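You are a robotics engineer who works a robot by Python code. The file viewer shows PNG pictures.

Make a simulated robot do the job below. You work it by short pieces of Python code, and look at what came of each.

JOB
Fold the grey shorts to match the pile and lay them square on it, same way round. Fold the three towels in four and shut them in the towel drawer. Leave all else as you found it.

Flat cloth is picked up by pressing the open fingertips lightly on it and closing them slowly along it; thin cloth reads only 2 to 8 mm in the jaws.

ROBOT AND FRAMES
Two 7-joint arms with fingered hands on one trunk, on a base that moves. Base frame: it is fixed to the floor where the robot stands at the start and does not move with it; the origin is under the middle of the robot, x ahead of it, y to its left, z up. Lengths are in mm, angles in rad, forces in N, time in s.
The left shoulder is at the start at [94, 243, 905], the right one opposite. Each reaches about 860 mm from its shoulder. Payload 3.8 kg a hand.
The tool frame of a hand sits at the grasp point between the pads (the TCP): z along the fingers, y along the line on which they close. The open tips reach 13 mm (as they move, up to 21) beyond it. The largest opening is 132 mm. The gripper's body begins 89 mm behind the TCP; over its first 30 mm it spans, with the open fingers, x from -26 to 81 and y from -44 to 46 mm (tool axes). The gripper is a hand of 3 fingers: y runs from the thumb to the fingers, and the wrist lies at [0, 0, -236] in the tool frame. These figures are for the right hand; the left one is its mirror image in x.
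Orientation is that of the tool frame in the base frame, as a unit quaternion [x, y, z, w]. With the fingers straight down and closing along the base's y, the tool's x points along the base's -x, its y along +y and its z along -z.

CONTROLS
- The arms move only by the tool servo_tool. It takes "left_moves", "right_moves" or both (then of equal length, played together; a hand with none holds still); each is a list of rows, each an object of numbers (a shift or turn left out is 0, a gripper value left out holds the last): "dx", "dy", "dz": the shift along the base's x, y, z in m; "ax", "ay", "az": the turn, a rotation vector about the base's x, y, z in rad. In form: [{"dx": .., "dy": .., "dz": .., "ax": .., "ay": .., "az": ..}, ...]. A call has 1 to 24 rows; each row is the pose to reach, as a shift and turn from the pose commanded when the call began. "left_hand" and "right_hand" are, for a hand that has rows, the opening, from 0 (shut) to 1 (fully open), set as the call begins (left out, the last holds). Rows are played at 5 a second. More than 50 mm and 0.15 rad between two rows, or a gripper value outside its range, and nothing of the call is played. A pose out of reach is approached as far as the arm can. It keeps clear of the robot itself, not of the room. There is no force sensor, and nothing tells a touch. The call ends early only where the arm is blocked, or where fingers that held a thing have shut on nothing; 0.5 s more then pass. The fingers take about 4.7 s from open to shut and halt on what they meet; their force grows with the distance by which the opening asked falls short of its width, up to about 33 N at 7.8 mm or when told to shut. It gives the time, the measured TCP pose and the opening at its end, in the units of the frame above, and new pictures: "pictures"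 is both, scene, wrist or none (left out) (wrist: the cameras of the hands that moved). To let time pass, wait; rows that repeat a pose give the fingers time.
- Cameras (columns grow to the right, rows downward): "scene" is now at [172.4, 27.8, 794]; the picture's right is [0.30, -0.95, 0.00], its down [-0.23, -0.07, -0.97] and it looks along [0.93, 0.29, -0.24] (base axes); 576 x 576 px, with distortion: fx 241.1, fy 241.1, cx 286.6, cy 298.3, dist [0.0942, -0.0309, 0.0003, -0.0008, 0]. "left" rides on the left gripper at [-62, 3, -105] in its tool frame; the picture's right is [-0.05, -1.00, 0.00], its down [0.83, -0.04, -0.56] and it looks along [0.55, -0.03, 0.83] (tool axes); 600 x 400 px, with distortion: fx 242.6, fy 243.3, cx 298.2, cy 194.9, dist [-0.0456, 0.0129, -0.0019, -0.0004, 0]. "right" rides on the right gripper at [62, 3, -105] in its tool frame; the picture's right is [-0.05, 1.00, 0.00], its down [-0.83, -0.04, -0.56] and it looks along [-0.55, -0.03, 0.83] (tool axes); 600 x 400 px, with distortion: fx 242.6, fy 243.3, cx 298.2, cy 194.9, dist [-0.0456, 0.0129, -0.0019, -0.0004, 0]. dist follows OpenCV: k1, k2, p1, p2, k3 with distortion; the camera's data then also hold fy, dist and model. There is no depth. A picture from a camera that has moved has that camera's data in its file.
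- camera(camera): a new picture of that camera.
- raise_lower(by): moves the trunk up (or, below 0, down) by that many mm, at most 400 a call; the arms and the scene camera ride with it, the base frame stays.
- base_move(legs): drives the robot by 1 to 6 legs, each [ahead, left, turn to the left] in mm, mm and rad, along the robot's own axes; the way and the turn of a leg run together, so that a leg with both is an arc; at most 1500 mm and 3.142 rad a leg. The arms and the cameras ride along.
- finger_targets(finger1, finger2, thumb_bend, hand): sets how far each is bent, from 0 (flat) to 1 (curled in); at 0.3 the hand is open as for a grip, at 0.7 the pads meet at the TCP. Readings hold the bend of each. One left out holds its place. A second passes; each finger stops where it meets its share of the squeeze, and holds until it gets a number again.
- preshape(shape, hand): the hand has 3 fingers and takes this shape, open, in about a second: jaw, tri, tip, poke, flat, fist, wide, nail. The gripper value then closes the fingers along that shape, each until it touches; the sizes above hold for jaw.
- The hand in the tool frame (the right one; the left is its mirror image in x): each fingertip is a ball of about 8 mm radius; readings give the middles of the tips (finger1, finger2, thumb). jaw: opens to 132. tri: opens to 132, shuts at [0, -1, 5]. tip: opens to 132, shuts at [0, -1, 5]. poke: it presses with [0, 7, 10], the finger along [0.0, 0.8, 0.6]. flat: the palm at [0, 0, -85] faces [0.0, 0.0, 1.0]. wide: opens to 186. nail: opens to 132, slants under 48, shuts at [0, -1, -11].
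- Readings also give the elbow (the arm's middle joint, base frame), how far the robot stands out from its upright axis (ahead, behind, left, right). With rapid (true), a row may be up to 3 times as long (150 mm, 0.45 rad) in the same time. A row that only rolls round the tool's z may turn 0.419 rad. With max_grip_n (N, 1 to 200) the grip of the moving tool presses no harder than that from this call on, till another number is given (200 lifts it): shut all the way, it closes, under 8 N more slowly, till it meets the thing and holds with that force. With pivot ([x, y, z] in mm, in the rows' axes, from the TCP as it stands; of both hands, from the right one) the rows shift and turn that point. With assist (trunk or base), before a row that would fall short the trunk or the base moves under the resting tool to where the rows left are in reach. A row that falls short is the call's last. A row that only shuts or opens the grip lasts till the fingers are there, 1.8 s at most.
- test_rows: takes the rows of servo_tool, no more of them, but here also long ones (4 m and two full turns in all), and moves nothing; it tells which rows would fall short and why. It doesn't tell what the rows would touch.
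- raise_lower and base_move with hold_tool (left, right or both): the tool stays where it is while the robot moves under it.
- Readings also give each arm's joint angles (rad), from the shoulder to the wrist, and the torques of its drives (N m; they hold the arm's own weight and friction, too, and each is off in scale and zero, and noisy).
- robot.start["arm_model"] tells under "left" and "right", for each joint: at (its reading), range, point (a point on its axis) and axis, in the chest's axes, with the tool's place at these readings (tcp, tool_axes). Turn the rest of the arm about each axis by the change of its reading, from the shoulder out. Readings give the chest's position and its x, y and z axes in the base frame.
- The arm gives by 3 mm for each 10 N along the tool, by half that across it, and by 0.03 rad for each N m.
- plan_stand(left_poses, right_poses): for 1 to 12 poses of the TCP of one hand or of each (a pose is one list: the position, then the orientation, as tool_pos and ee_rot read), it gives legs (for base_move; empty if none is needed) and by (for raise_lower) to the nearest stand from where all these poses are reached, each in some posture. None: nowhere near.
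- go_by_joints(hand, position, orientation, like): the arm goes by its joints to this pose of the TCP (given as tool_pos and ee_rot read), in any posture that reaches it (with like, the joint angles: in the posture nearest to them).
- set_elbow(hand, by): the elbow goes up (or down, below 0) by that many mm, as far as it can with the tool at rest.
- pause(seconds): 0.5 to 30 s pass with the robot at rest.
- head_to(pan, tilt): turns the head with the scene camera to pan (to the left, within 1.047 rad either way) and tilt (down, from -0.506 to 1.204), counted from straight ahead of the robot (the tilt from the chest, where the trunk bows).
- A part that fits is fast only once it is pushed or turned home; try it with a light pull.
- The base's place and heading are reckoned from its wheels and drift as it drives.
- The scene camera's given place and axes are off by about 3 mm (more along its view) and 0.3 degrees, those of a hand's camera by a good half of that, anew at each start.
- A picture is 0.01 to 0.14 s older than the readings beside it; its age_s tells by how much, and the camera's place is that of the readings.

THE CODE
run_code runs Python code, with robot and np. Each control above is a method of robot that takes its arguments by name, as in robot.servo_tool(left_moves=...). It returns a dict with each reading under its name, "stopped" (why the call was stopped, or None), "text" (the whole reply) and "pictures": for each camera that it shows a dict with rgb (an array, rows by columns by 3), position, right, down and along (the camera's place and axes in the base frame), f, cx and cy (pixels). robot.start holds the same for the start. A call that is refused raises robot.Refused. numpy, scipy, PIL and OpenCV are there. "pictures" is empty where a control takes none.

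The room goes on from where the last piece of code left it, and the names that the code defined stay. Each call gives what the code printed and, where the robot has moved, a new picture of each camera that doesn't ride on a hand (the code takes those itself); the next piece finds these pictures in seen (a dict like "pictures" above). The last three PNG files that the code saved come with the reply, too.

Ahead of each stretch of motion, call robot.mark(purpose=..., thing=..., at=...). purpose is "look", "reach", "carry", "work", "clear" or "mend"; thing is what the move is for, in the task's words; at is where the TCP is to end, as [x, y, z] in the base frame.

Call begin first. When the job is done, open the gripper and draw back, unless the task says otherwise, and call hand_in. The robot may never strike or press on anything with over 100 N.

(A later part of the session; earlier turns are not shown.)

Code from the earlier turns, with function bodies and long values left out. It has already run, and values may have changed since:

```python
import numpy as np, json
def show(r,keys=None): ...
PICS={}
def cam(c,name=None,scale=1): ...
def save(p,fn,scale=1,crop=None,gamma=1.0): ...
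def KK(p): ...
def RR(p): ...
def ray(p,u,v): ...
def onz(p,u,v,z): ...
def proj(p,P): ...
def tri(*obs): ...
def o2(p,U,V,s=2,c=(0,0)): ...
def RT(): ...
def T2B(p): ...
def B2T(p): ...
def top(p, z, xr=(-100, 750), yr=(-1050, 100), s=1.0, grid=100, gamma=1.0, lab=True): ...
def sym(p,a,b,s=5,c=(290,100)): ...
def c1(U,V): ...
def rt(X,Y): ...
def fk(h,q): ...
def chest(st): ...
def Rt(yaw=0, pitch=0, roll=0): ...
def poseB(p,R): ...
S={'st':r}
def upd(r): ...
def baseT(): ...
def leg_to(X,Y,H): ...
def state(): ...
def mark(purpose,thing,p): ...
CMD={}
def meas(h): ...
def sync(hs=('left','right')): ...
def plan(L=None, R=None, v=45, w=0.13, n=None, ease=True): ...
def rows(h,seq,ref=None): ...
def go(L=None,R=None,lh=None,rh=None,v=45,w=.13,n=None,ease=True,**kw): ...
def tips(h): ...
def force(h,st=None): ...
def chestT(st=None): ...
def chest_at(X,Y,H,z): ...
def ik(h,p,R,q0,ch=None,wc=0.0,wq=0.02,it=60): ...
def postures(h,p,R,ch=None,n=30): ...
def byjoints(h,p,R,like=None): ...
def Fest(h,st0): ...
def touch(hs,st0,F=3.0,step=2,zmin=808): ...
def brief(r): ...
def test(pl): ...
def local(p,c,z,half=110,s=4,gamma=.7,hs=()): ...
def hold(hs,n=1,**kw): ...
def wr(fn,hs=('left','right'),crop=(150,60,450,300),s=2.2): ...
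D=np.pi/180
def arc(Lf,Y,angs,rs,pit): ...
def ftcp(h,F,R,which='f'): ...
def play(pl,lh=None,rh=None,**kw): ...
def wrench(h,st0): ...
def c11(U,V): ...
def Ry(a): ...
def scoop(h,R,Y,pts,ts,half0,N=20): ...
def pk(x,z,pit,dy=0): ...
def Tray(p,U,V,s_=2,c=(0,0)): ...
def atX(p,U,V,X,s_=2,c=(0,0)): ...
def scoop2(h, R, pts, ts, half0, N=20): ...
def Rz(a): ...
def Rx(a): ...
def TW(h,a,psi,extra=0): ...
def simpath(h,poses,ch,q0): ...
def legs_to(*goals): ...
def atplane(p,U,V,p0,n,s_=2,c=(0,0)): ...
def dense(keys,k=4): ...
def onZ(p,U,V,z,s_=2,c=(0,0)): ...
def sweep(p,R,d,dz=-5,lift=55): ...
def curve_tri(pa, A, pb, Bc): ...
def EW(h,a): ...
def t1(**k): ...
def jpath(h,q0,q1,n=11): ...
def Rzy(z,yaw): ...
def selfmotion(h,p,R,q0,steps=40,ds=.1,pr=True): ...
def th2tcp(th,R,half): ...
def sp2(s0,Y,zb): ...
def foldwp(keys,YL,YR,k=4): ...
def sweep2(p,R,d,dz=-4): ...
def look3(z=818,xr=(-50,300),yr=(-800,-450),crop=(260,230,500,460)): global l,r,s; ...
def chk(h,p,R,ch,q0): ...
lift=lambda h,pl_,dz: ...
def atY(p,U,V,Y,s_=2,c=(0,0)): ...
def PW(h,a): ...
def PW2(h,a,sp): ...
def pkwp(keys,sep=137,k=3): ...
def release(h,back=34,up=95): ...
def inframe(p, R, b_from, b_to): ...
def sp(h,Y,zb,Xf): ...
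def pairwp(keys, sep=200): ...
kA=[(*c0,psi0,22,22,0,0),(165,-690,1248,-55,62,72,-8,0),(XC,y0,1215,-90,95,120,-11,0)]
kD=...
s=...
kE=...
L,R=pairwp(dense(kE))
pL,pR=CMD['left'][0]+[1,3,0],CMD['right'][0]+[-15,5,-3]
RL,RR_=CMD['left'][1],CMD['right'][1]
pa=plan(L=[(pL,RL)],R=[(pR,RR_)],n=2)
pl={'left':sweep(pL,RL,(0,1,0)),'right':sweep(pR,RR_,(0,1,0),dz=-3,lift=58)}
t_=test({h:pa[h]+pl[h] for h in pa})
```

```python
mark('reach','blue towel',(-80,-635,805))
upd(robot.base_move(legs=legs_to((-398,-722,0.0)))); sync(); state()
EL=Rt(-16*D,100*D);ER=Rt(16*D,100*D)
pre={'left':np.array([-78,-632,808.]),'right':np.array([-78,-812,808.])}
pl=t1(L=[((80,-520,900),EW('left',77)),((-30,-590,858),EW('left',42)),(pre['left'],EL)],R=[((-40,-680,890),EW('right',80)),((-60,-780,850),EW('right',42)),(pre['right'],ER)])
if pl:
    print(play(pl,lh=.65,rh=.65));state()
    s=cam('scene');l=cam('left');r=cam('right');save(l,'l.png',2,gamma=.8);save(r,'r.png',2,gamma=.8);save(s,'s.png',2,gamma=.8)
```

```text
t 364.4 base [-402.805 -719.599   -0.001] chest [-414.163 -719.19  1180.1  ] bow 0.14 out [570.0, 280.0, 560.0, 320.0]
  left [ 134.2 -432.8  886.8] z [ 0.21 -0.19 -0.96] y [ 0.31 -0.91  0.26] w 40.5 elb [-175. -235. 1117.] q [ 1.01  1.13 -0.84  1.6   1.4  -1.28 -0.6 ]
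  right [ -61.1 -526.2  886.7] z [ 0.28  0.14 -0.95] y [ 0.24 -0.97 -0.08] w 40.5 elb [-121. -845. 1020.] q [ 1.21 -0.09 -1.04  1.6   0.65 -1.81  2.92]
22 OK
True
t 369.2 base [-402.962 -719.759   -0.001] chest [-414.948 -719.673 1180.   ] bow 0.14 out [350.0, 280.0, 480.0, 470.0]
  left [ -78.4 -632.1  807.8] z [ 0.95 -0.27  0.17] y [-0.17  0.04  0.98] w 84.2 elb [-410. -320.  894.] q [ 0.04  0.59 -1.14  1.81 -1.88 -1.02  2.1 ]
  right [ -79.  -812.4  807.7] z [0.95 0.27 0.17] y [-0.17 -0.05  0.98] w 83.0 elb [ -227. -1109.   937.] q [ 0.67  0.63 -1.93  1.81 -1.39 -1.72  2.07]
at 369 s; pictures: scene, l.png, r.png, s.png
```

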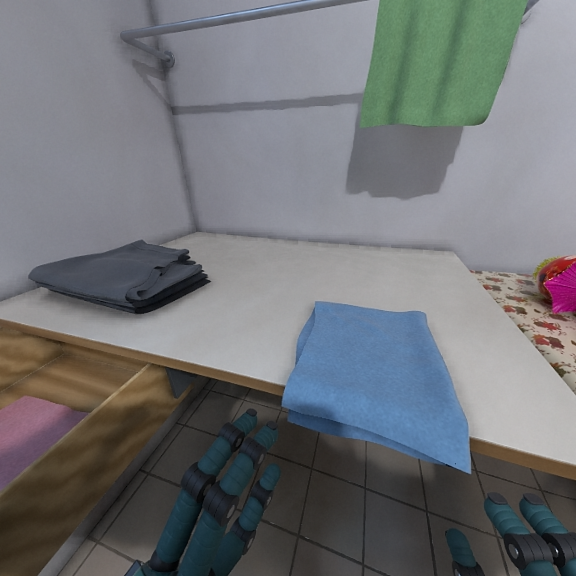

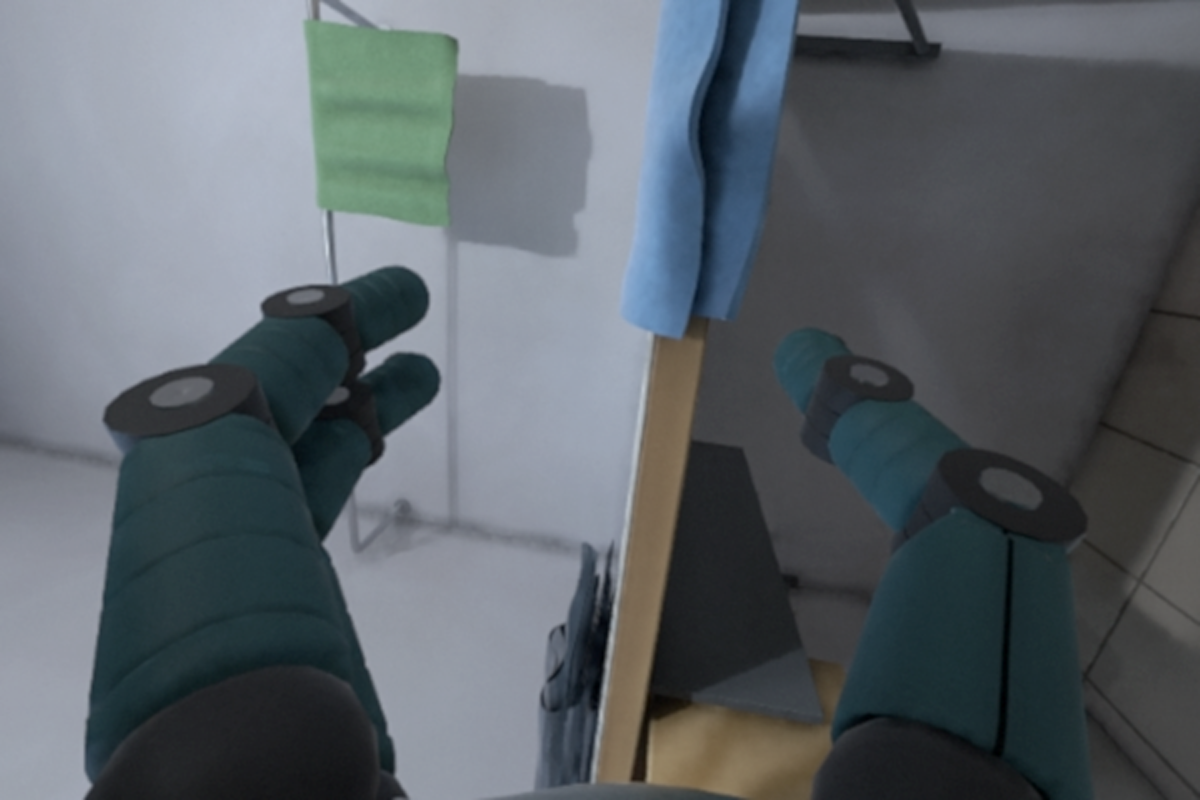

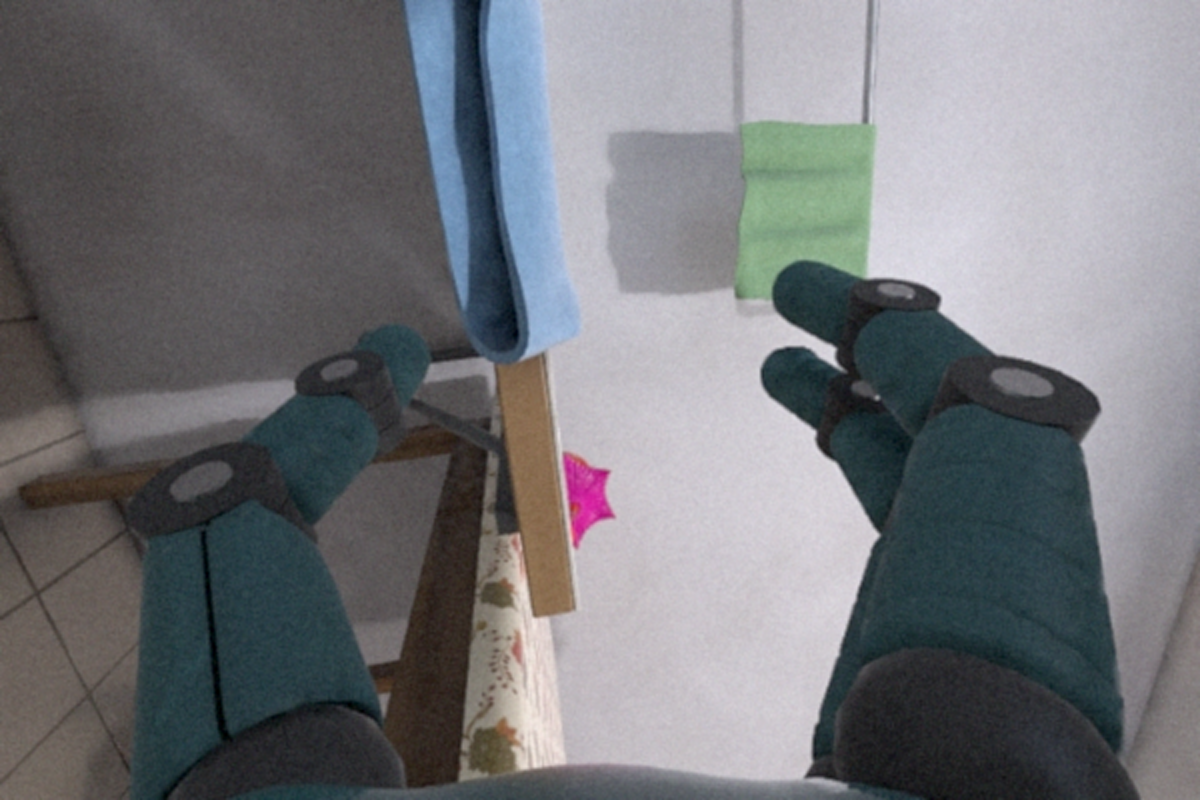

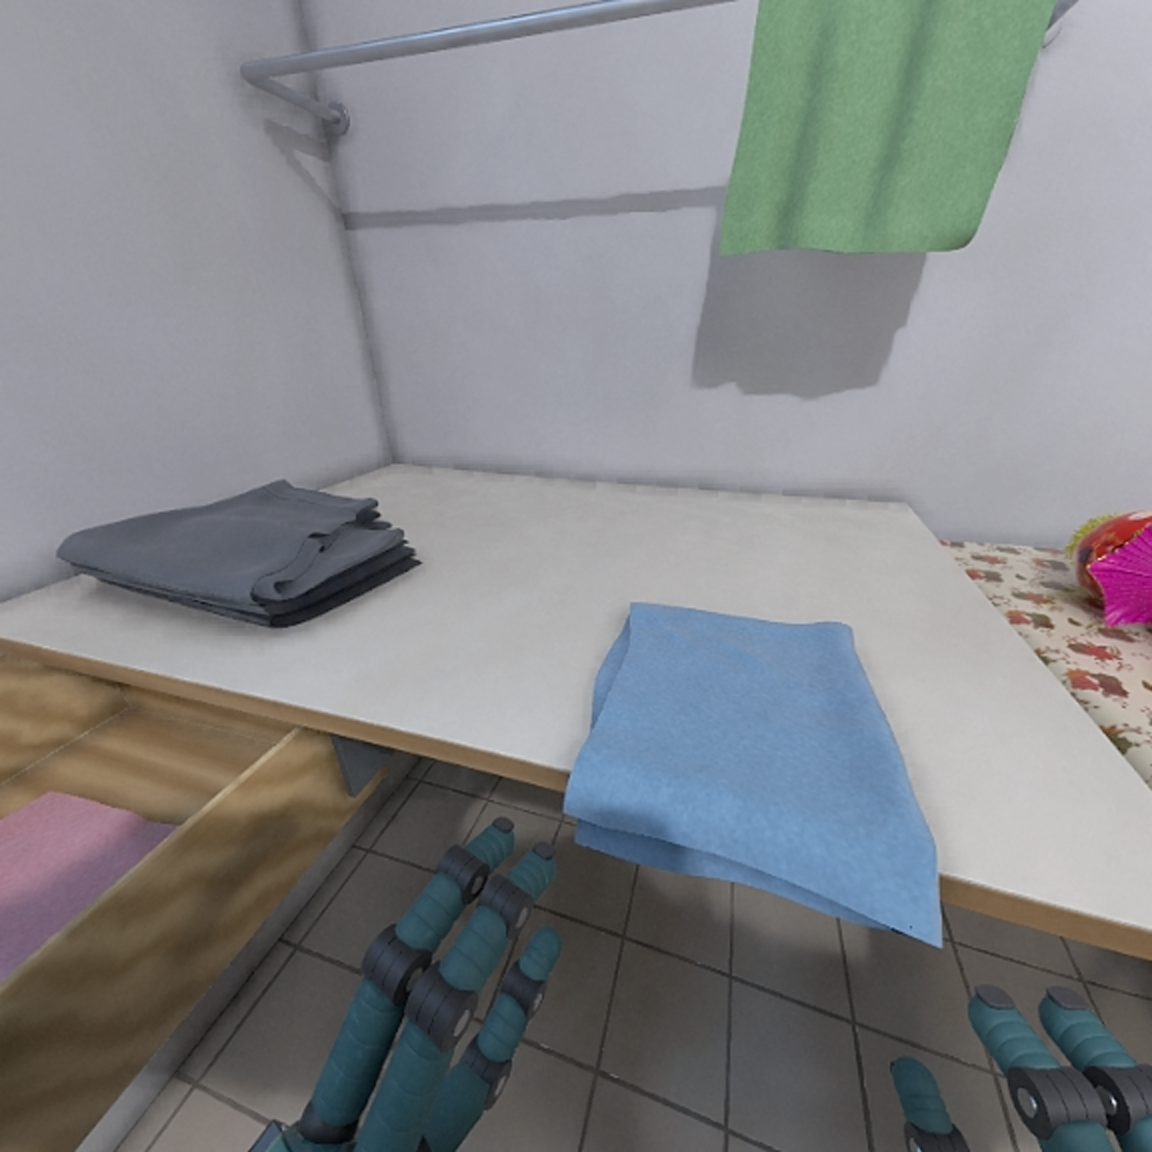

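```python
PICS['s20'],PICS['l20'],PICS['r20']=s,l,r
for nm,ob in (('top L',[o2(l,680,338),o2(s,564,812)]),('low L',[o2(l,735,320),o2(s,576,841)]),('crease',[o2(r,503,363),o2(s,942,947)]),('table corner',[o2(r,576,610),o2(s,1152,925)])):
    X,e=tri(*ob);print(nm,B2T(X).round(),e)
for X in(-15,-5): print(X,'l low',[atX(l,U,V,X).round() for U,V in((735,320),(760,230),(795,30))],'r low',[atX(r,U,V,X).round() for U,V in((468,330),(445,240),(410,20))])
print('edge', onZ(s,500,758,800).round(),onZ(s,1000,892,800).round(), atX(r,547,360,14).round(),atX(r,497,370,14).round(),atX(l,654,340,14).round(),atX(l,703,345,14).round())
print(tips('left')[2],tips('right')[2])
print('green BL',atX(s,722,255,535).round(),'BR',atX(s,968,246,535).round())
```

```text
top L [  -2. -624.  785.] [array([-0.7,  2.7]), array([1.6, 0.3])]
low L [  -6. -634.  766.] [array([-0.9,  3.2]), array([1.8, 0.5])]
crease [ -12. -828.  781.] [array([1.1, 2.2]), array([-2.3, -0.7])]
table corner [  13. -944.  793.] [array([ -4.4, -19.9]), array([26.1, 16. ])]
-15 l low [array([ -15., -638.,  767.]), array([ -15., -669.,  764.]), array([ -15., -728.,  764.])] r low [array([ -15., -812.,  770.]), array([ -15., -780.,  767.]), array([ -15., -714.,  769.])]
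-5 l low [array([  -5., -637.,  766.]), array([  -5., -669.,  763.]), array([  -5., -732.,  763.])] r low [array([  -5., -813.,  768.]), array([  -5., -780.,  766.]), array([  -5., -710.,  767.])]
edge [  15. -569.  800.] [  15. -858.  800.] [  14. -834.  797.] [  14. -835.  775.] [  14. -621.  795.] [  14. -622.  774.]
[ -66.188 -635.968  756.637] [ -65.554 -808.728  756.644]
green BL [ 535. -647. 1135.] BR [ 535. -894. 1130.]
at 369 s; pictures: none, as the robot has not moved
```

```python
YL,YR=-657,-800
def sp3(h,Y,zb,xe): return [tips(h)[2],(2,Y,zb-15),(2,Y,777),(3,Y,803),(xe-1,Y,815),(xe,Y,817)]
ts=[0,.8,1.4,2.0,2.5,2.9]
pb={'left':scoop2('left',EL,sp3('left',YL,764,13),ts,51,N=17),'right':scoop2('right',ER,sp3('right',YR,766,9),ts,51,N=17)}
t_=test(pb)
if 'every row' in t_['text']:
    mark('reach','blue towel',pb['left'][-1][0])
    print(play(pb,lh=0,rh=0)); state()
    look3(z=808,xr=(-80,320),yr=(-920,-520),crop=(250,270,510,520))
else: print(t_['text'])
```

```text
17 rows: every row is in reach
True
t 373.1 base [-402.962 -719.759   -0.001] chest [-414.41  -719.698 1179.6  ] bow 0.15 out [430.0, 280.0, 450.0, 460.0]
  left [   6.8 -655.3  826.3] z [ 0.95 -0.27  0.18] y [-0.17  0.05  0.98] w 0.0 elb [-359. -346.  882.] q [ 0.19  0.5  -1.04  1.75 -1.73 -0.89  2.03]
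  right [   3.5 -801.3  826.2] z [0.95 0.27 0.17] y [-0.16 -0.05  0.99] w 0.0 elb [ -188. -1104.   962.] q [ 0.8   0.64 -1.83  1.78 -1.24 -1.59  2.12]
at 374 s; pictures: scene, s.png, w.png, t.png
```

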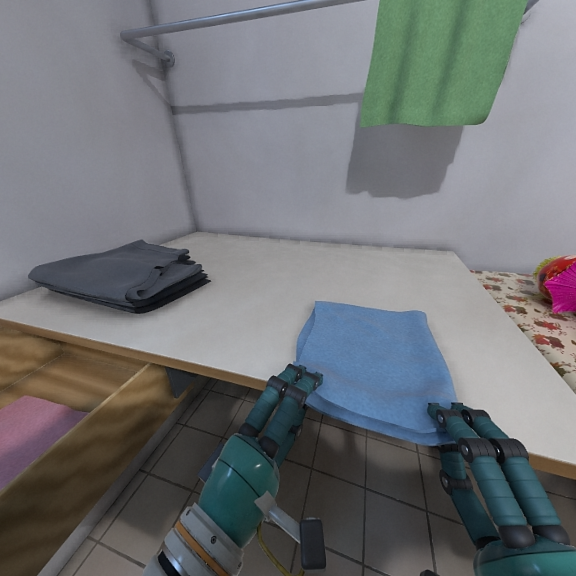

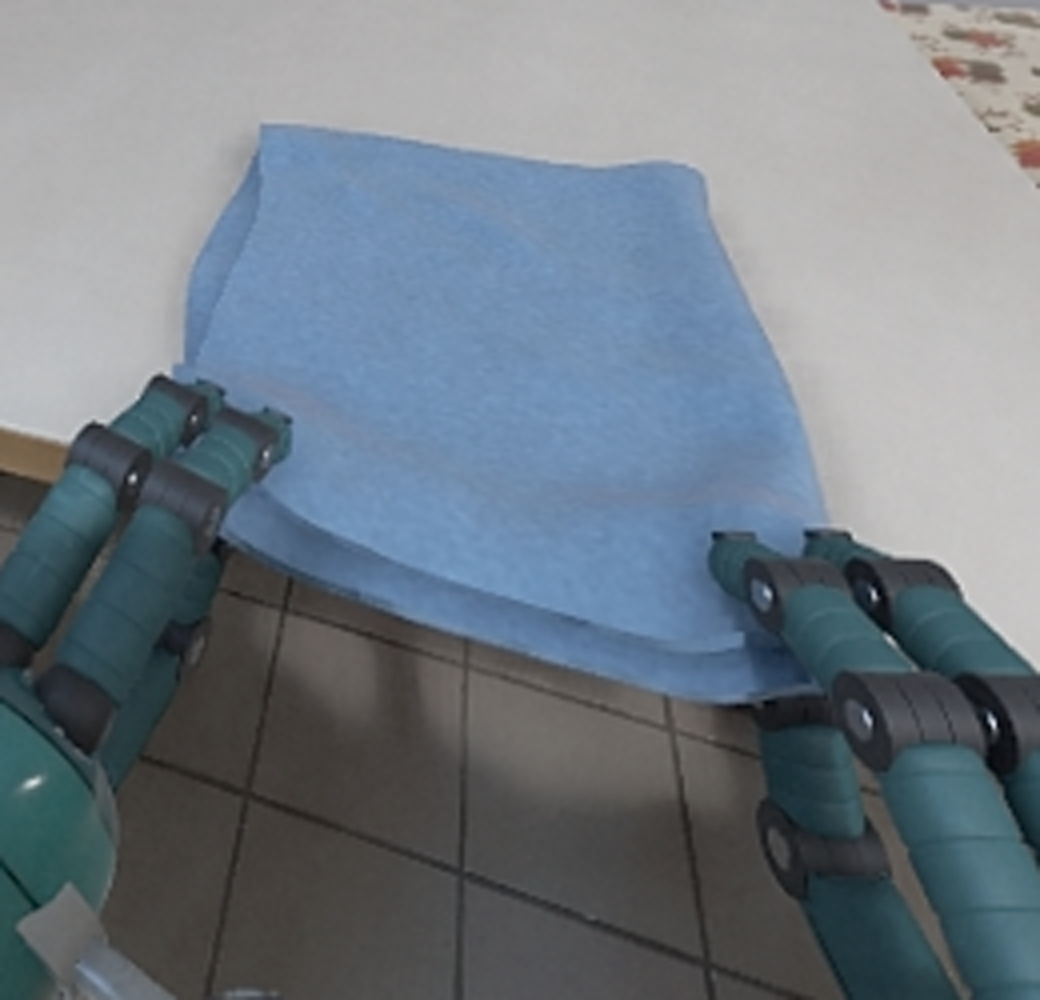

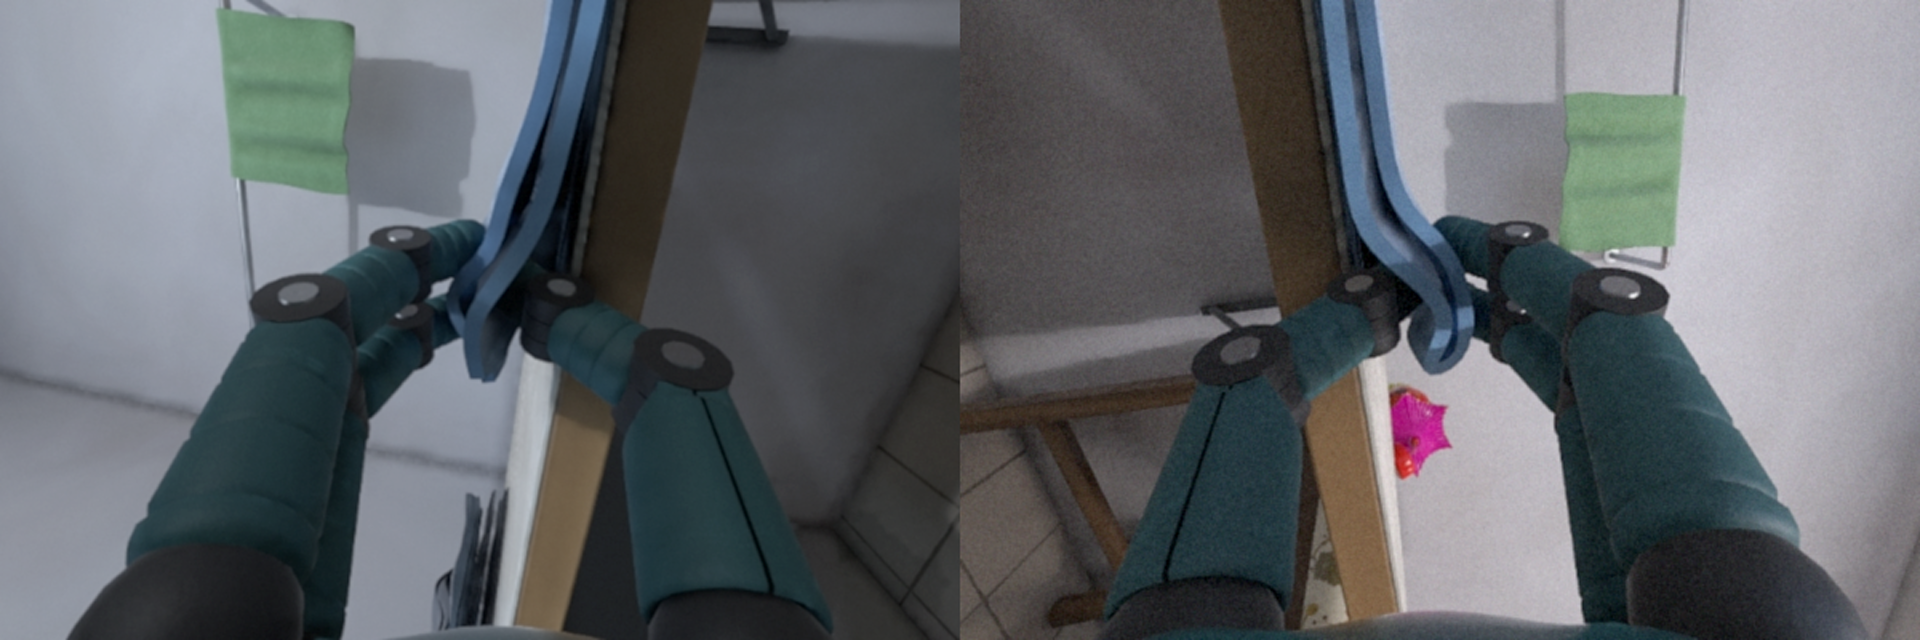

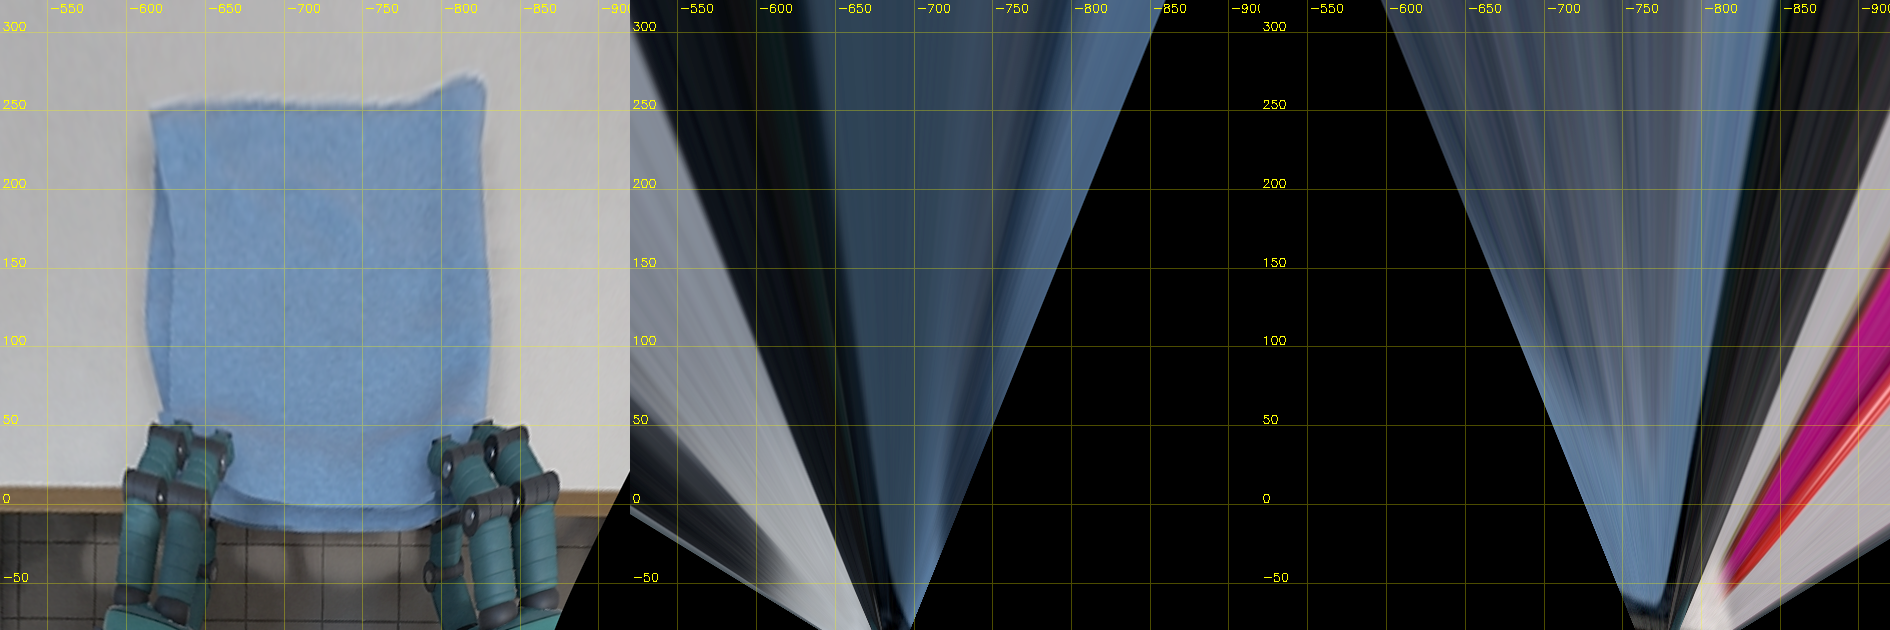

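```python
kF=[(5,826,0),(20,848,12),(56,876,34),(108,900,56),(162,880,76),(204,842,90)]
L,R=foldwp(kF,-652,-798);pl=t1(L=L,R=R,v=22,w=.11)
if pl:
    mark('work','blue towel',L[-1][0])
    print(play(pl));state()
    look3(z=809,xr=(-30,320),yr=(-900,-550),crop=(250,230,490,460))
```

```text
16 OK
True
t 378.4 base [-402.962 -719.759   -0.001] chest [-415.076 -719.611 1180.1  ] bow 0.14 out [650.0, 280.0, 360.0, 400.0]
  left [ 204.  -652.5  842.4] z [ 0.17 -0.27 -0.95] y [0.98 0.05 0.17] w 0.0 elb [ -92. -436. 1034.] q [ 1.12  0.38 -0.59  1.08  0.94 -1.44  0.64]
  right [ 204.2 -797.6  842. ] z [ 0.17  0.27 -0.95] y [ 0.99 -0.05  0.17] w 0.0 elb [  -62. -1039.  1149.] q [ 1.49  0.64 -1.48  1.11  1.68 -0.96  0.76]
at 378 s; pictures: scene, s.png, w.png, t.png
```

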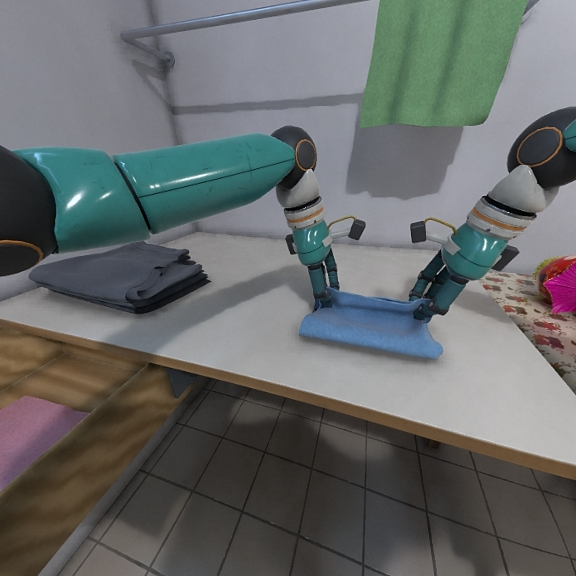

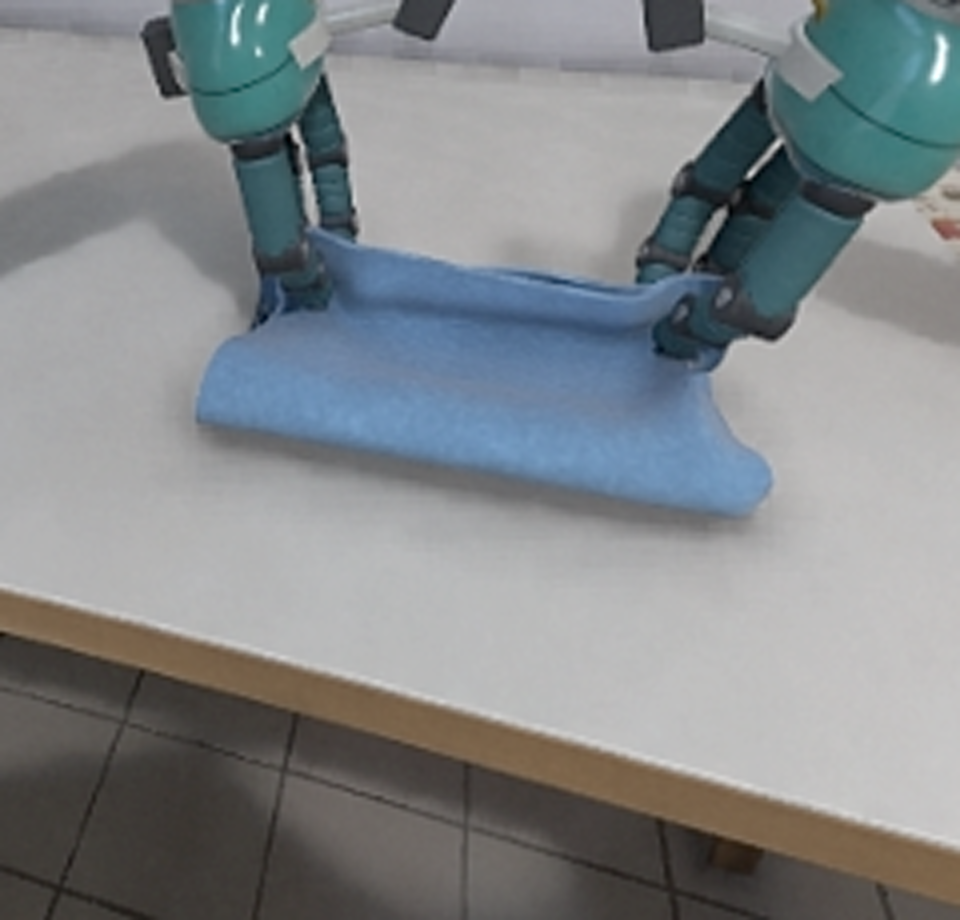

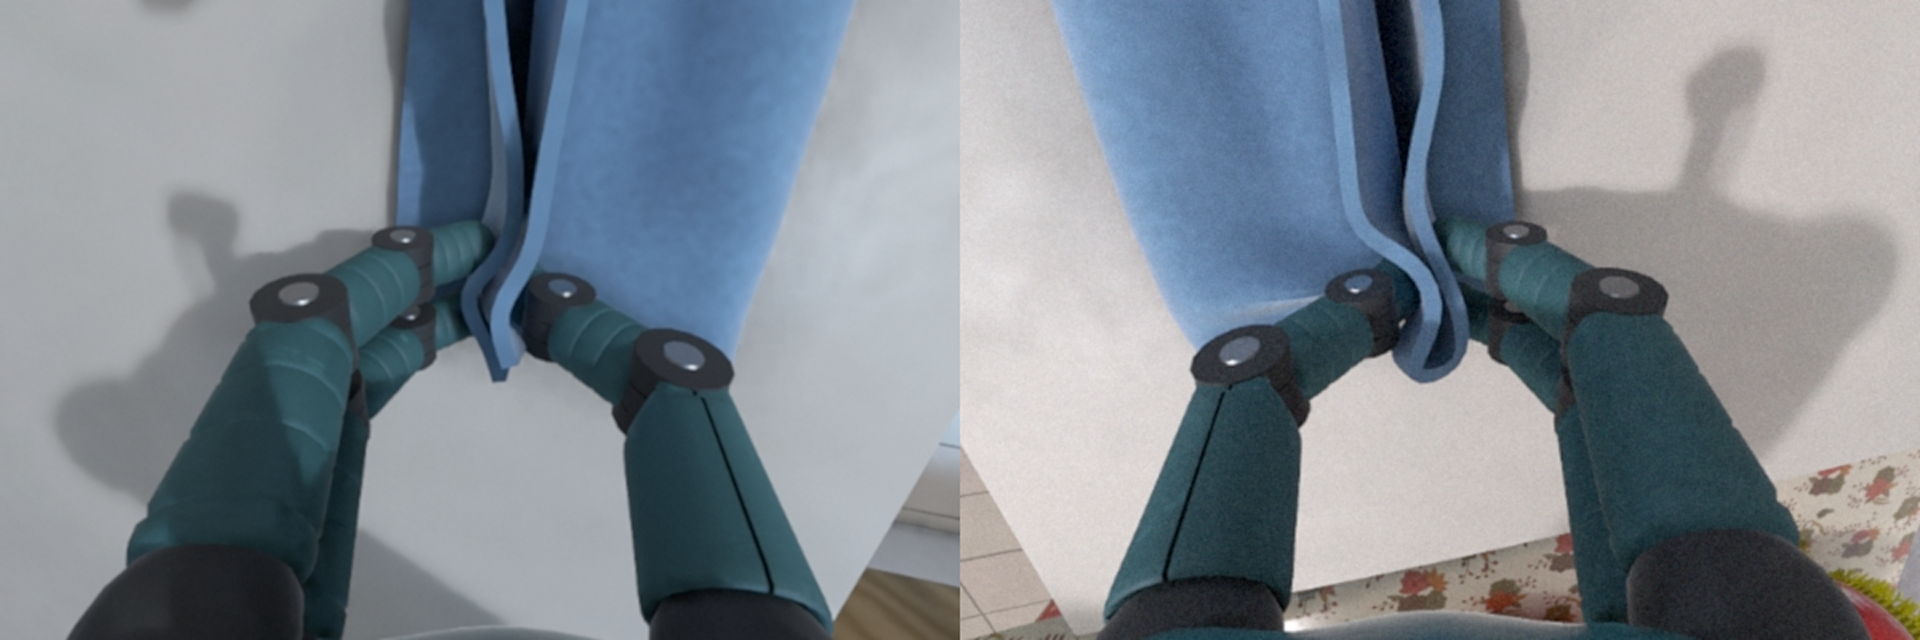

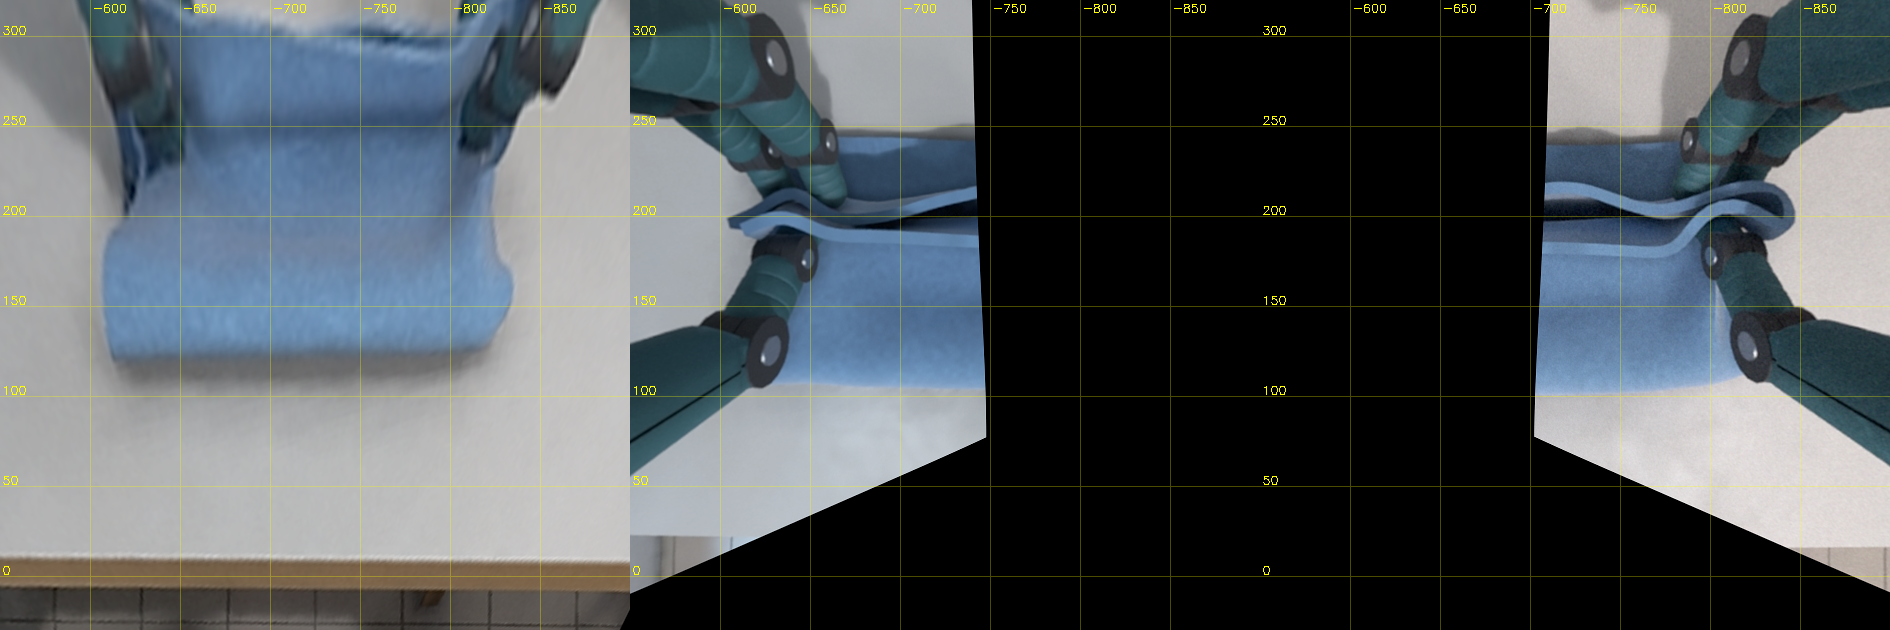

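```python
pL,pR=CMD['left'][0].copy(),CMD['right'][0].copy();RL,RR_=CMD['left'][1],CMD['right'][1]
def sweep3(p,R,d,dz=-4):
    d=np.array(d,float)
    return [(p+d*k+[0,0,z],R) for k,z in((2,0),(5,dz/2),(9,dz),(16,dz),(27,dz),(40,dz),(52,dz),(60,dz+6),(60,dz+22),(52,dz+38))]
pl={'left':sweep3(pL,RL,(1,0,0)),'right':sweep3(pR,RR_,(1,0,0))}
t_=test(pl)
if 'every row' in t_['text']:
    mark('clear','blue towel',pl['left'][-1][0])
    print(play(pl,lh=.3,rh=.3));state();look3(z=818,xr=(-30,320),yr=(-900,-550),crop=(250,230,490,460))
else: print(t_['text'])
```

```text
10 rows: every row is in reach
True
t 380.9 base [-402.962 -719.759   -0.001] chest [-414.854 -719.64  1179.9  ] bow 0.14 out [720.0, 280.0, 320.0, 340.0]
  left [ 255.8 -652.1  876.2] z [ 0.17 -0.27 -0.95] y [0.98 0.05 0.17] w 39.5 elb [ -65. -482. 1091.] q [ 1.34  0.3  -0.56  0.68  0.98 -1.39  0.45]
  right [ 256.  -798.4  876.8] z [ 0.17  0.27 -0.95] y [ 0.98 -0.05  0.17] w 39.3 elb [ -51. -987. 1156.] q [ 1.56  0.49 -1.43  0.72  1.81 -1.09  0.5 ]
at 381 s; pictures: scene, s.png, w.png, t.png
```

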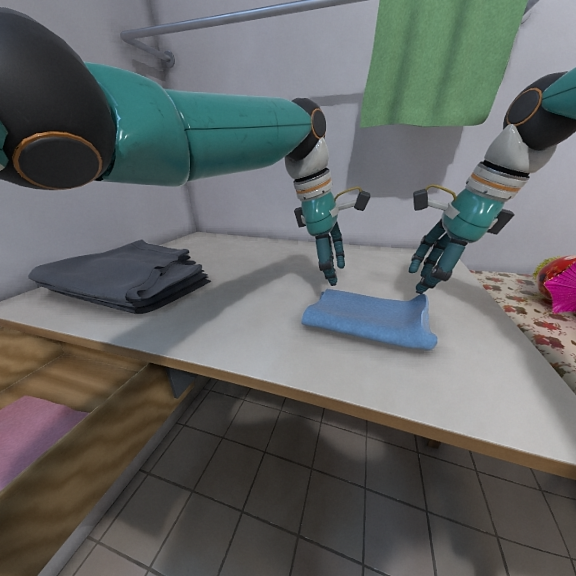

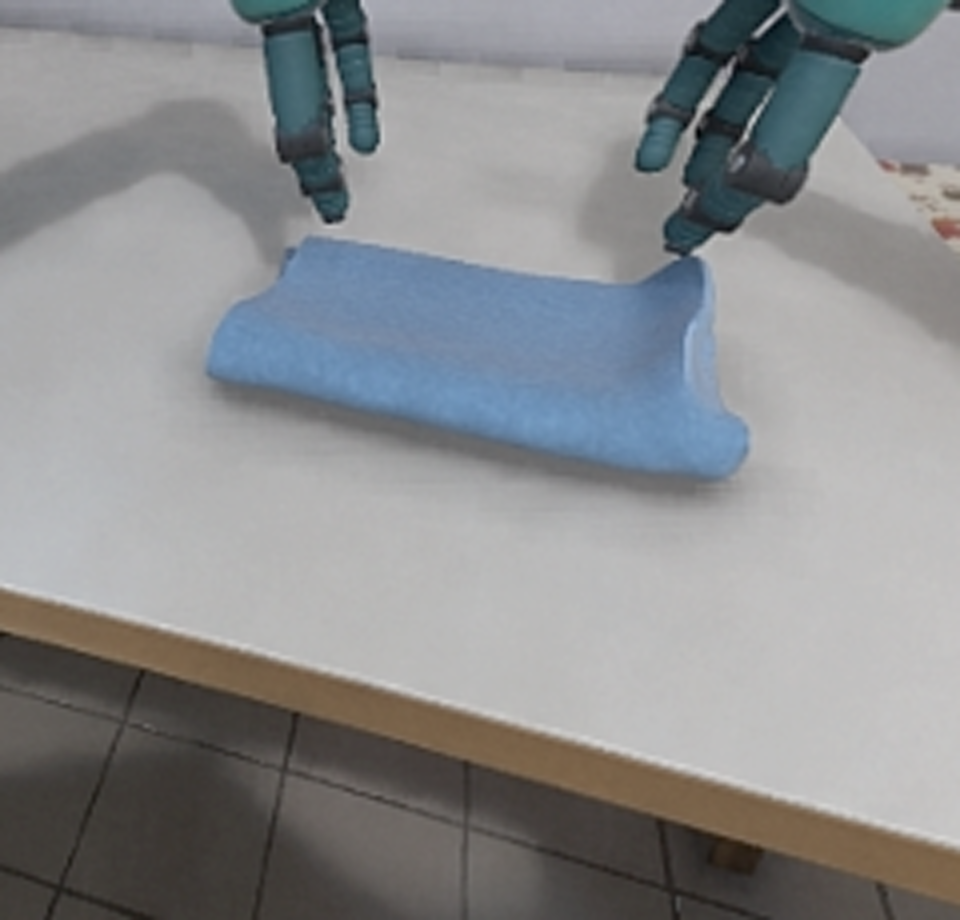

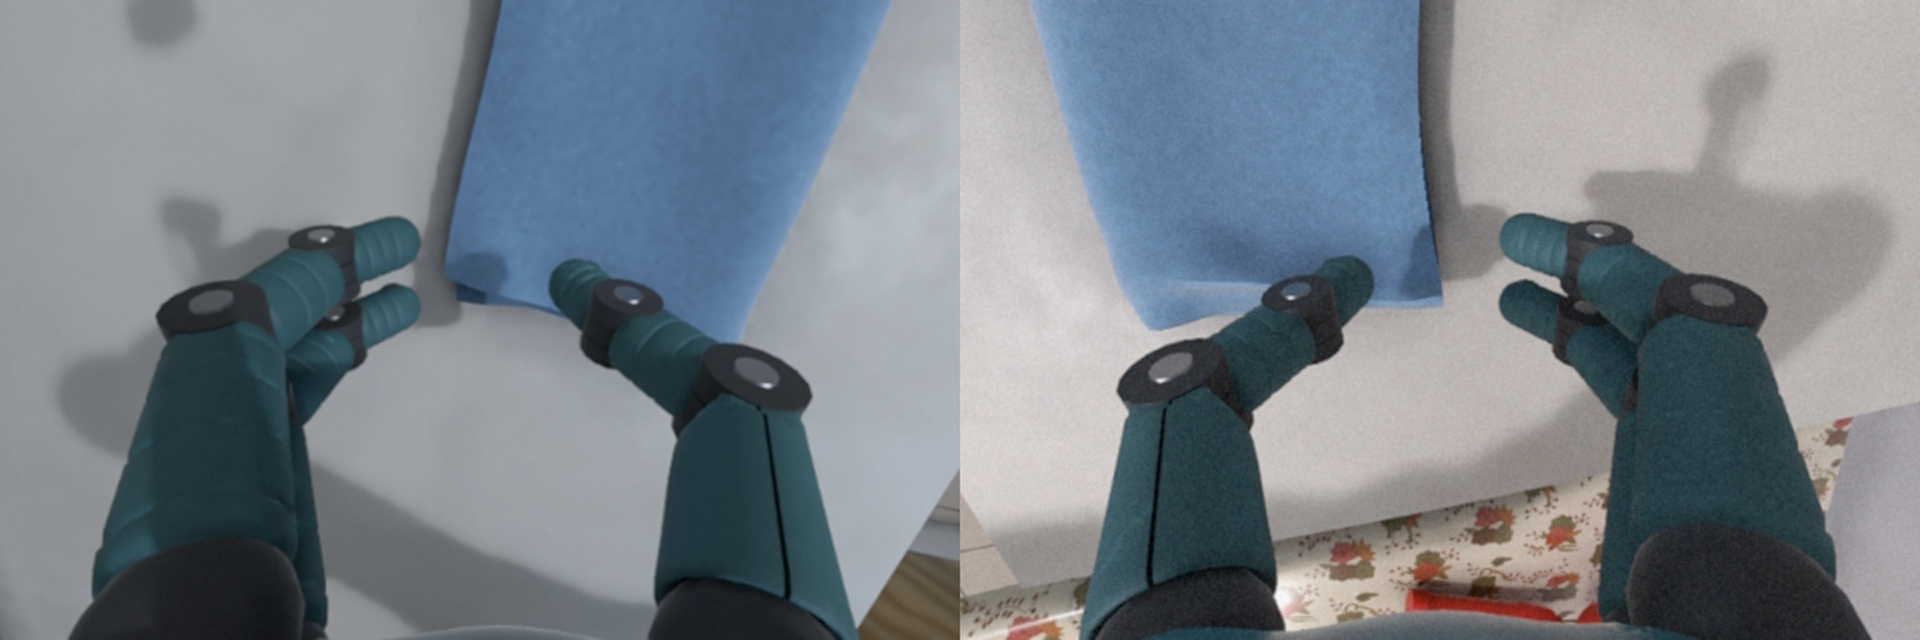

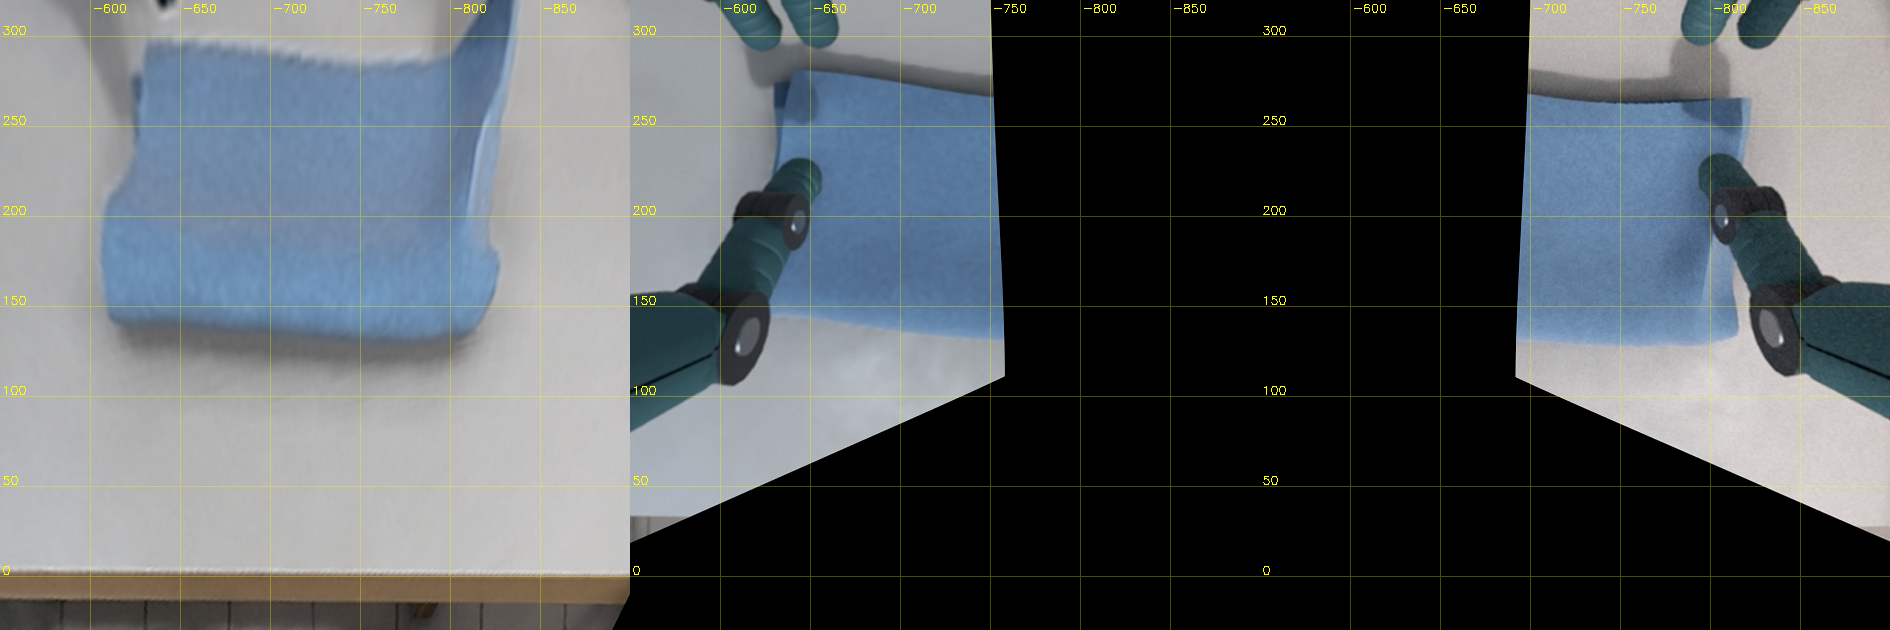

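```python
EL=Rt(-16*D,115*D);ER=Rt(16*D,115*D)
pl=t1(L=[((228,-658,840),EW('left',113))],R=[((213,-786,840),EW('right',113))],v=20,w=.08)
if pl:
    mark('work','blue towel',(226,-658,826))
    play(pl); st0=S['st']
    go(L=[((226,-658,827),None)],R=[((211,-786,827),None)],n=2)
    for h in('left','right'): print(h,meas(h)[0].round(1),Fest(h,st0).round(1),S['st'][h+'_bend'],tips(h)[:,2].round(1))
    look3(z=818,xr=(-30,320),yr=(-900,-550),crop=(250,230,490,460))
```

```text
4 OK
left [ 226.2 -658.   828.7] [0.  1.5 6.2] [0.58, 0.58, 0.58] [827.9 821.6 824.1]
right [ 211.1 -785.7  827.4] [ 0.6 -0.3  1.9] [0.58, 0.58, 0.58] [826.  821.1 823.6]
at 383 s; pictures: scene, s.png, w.png, t.png
```

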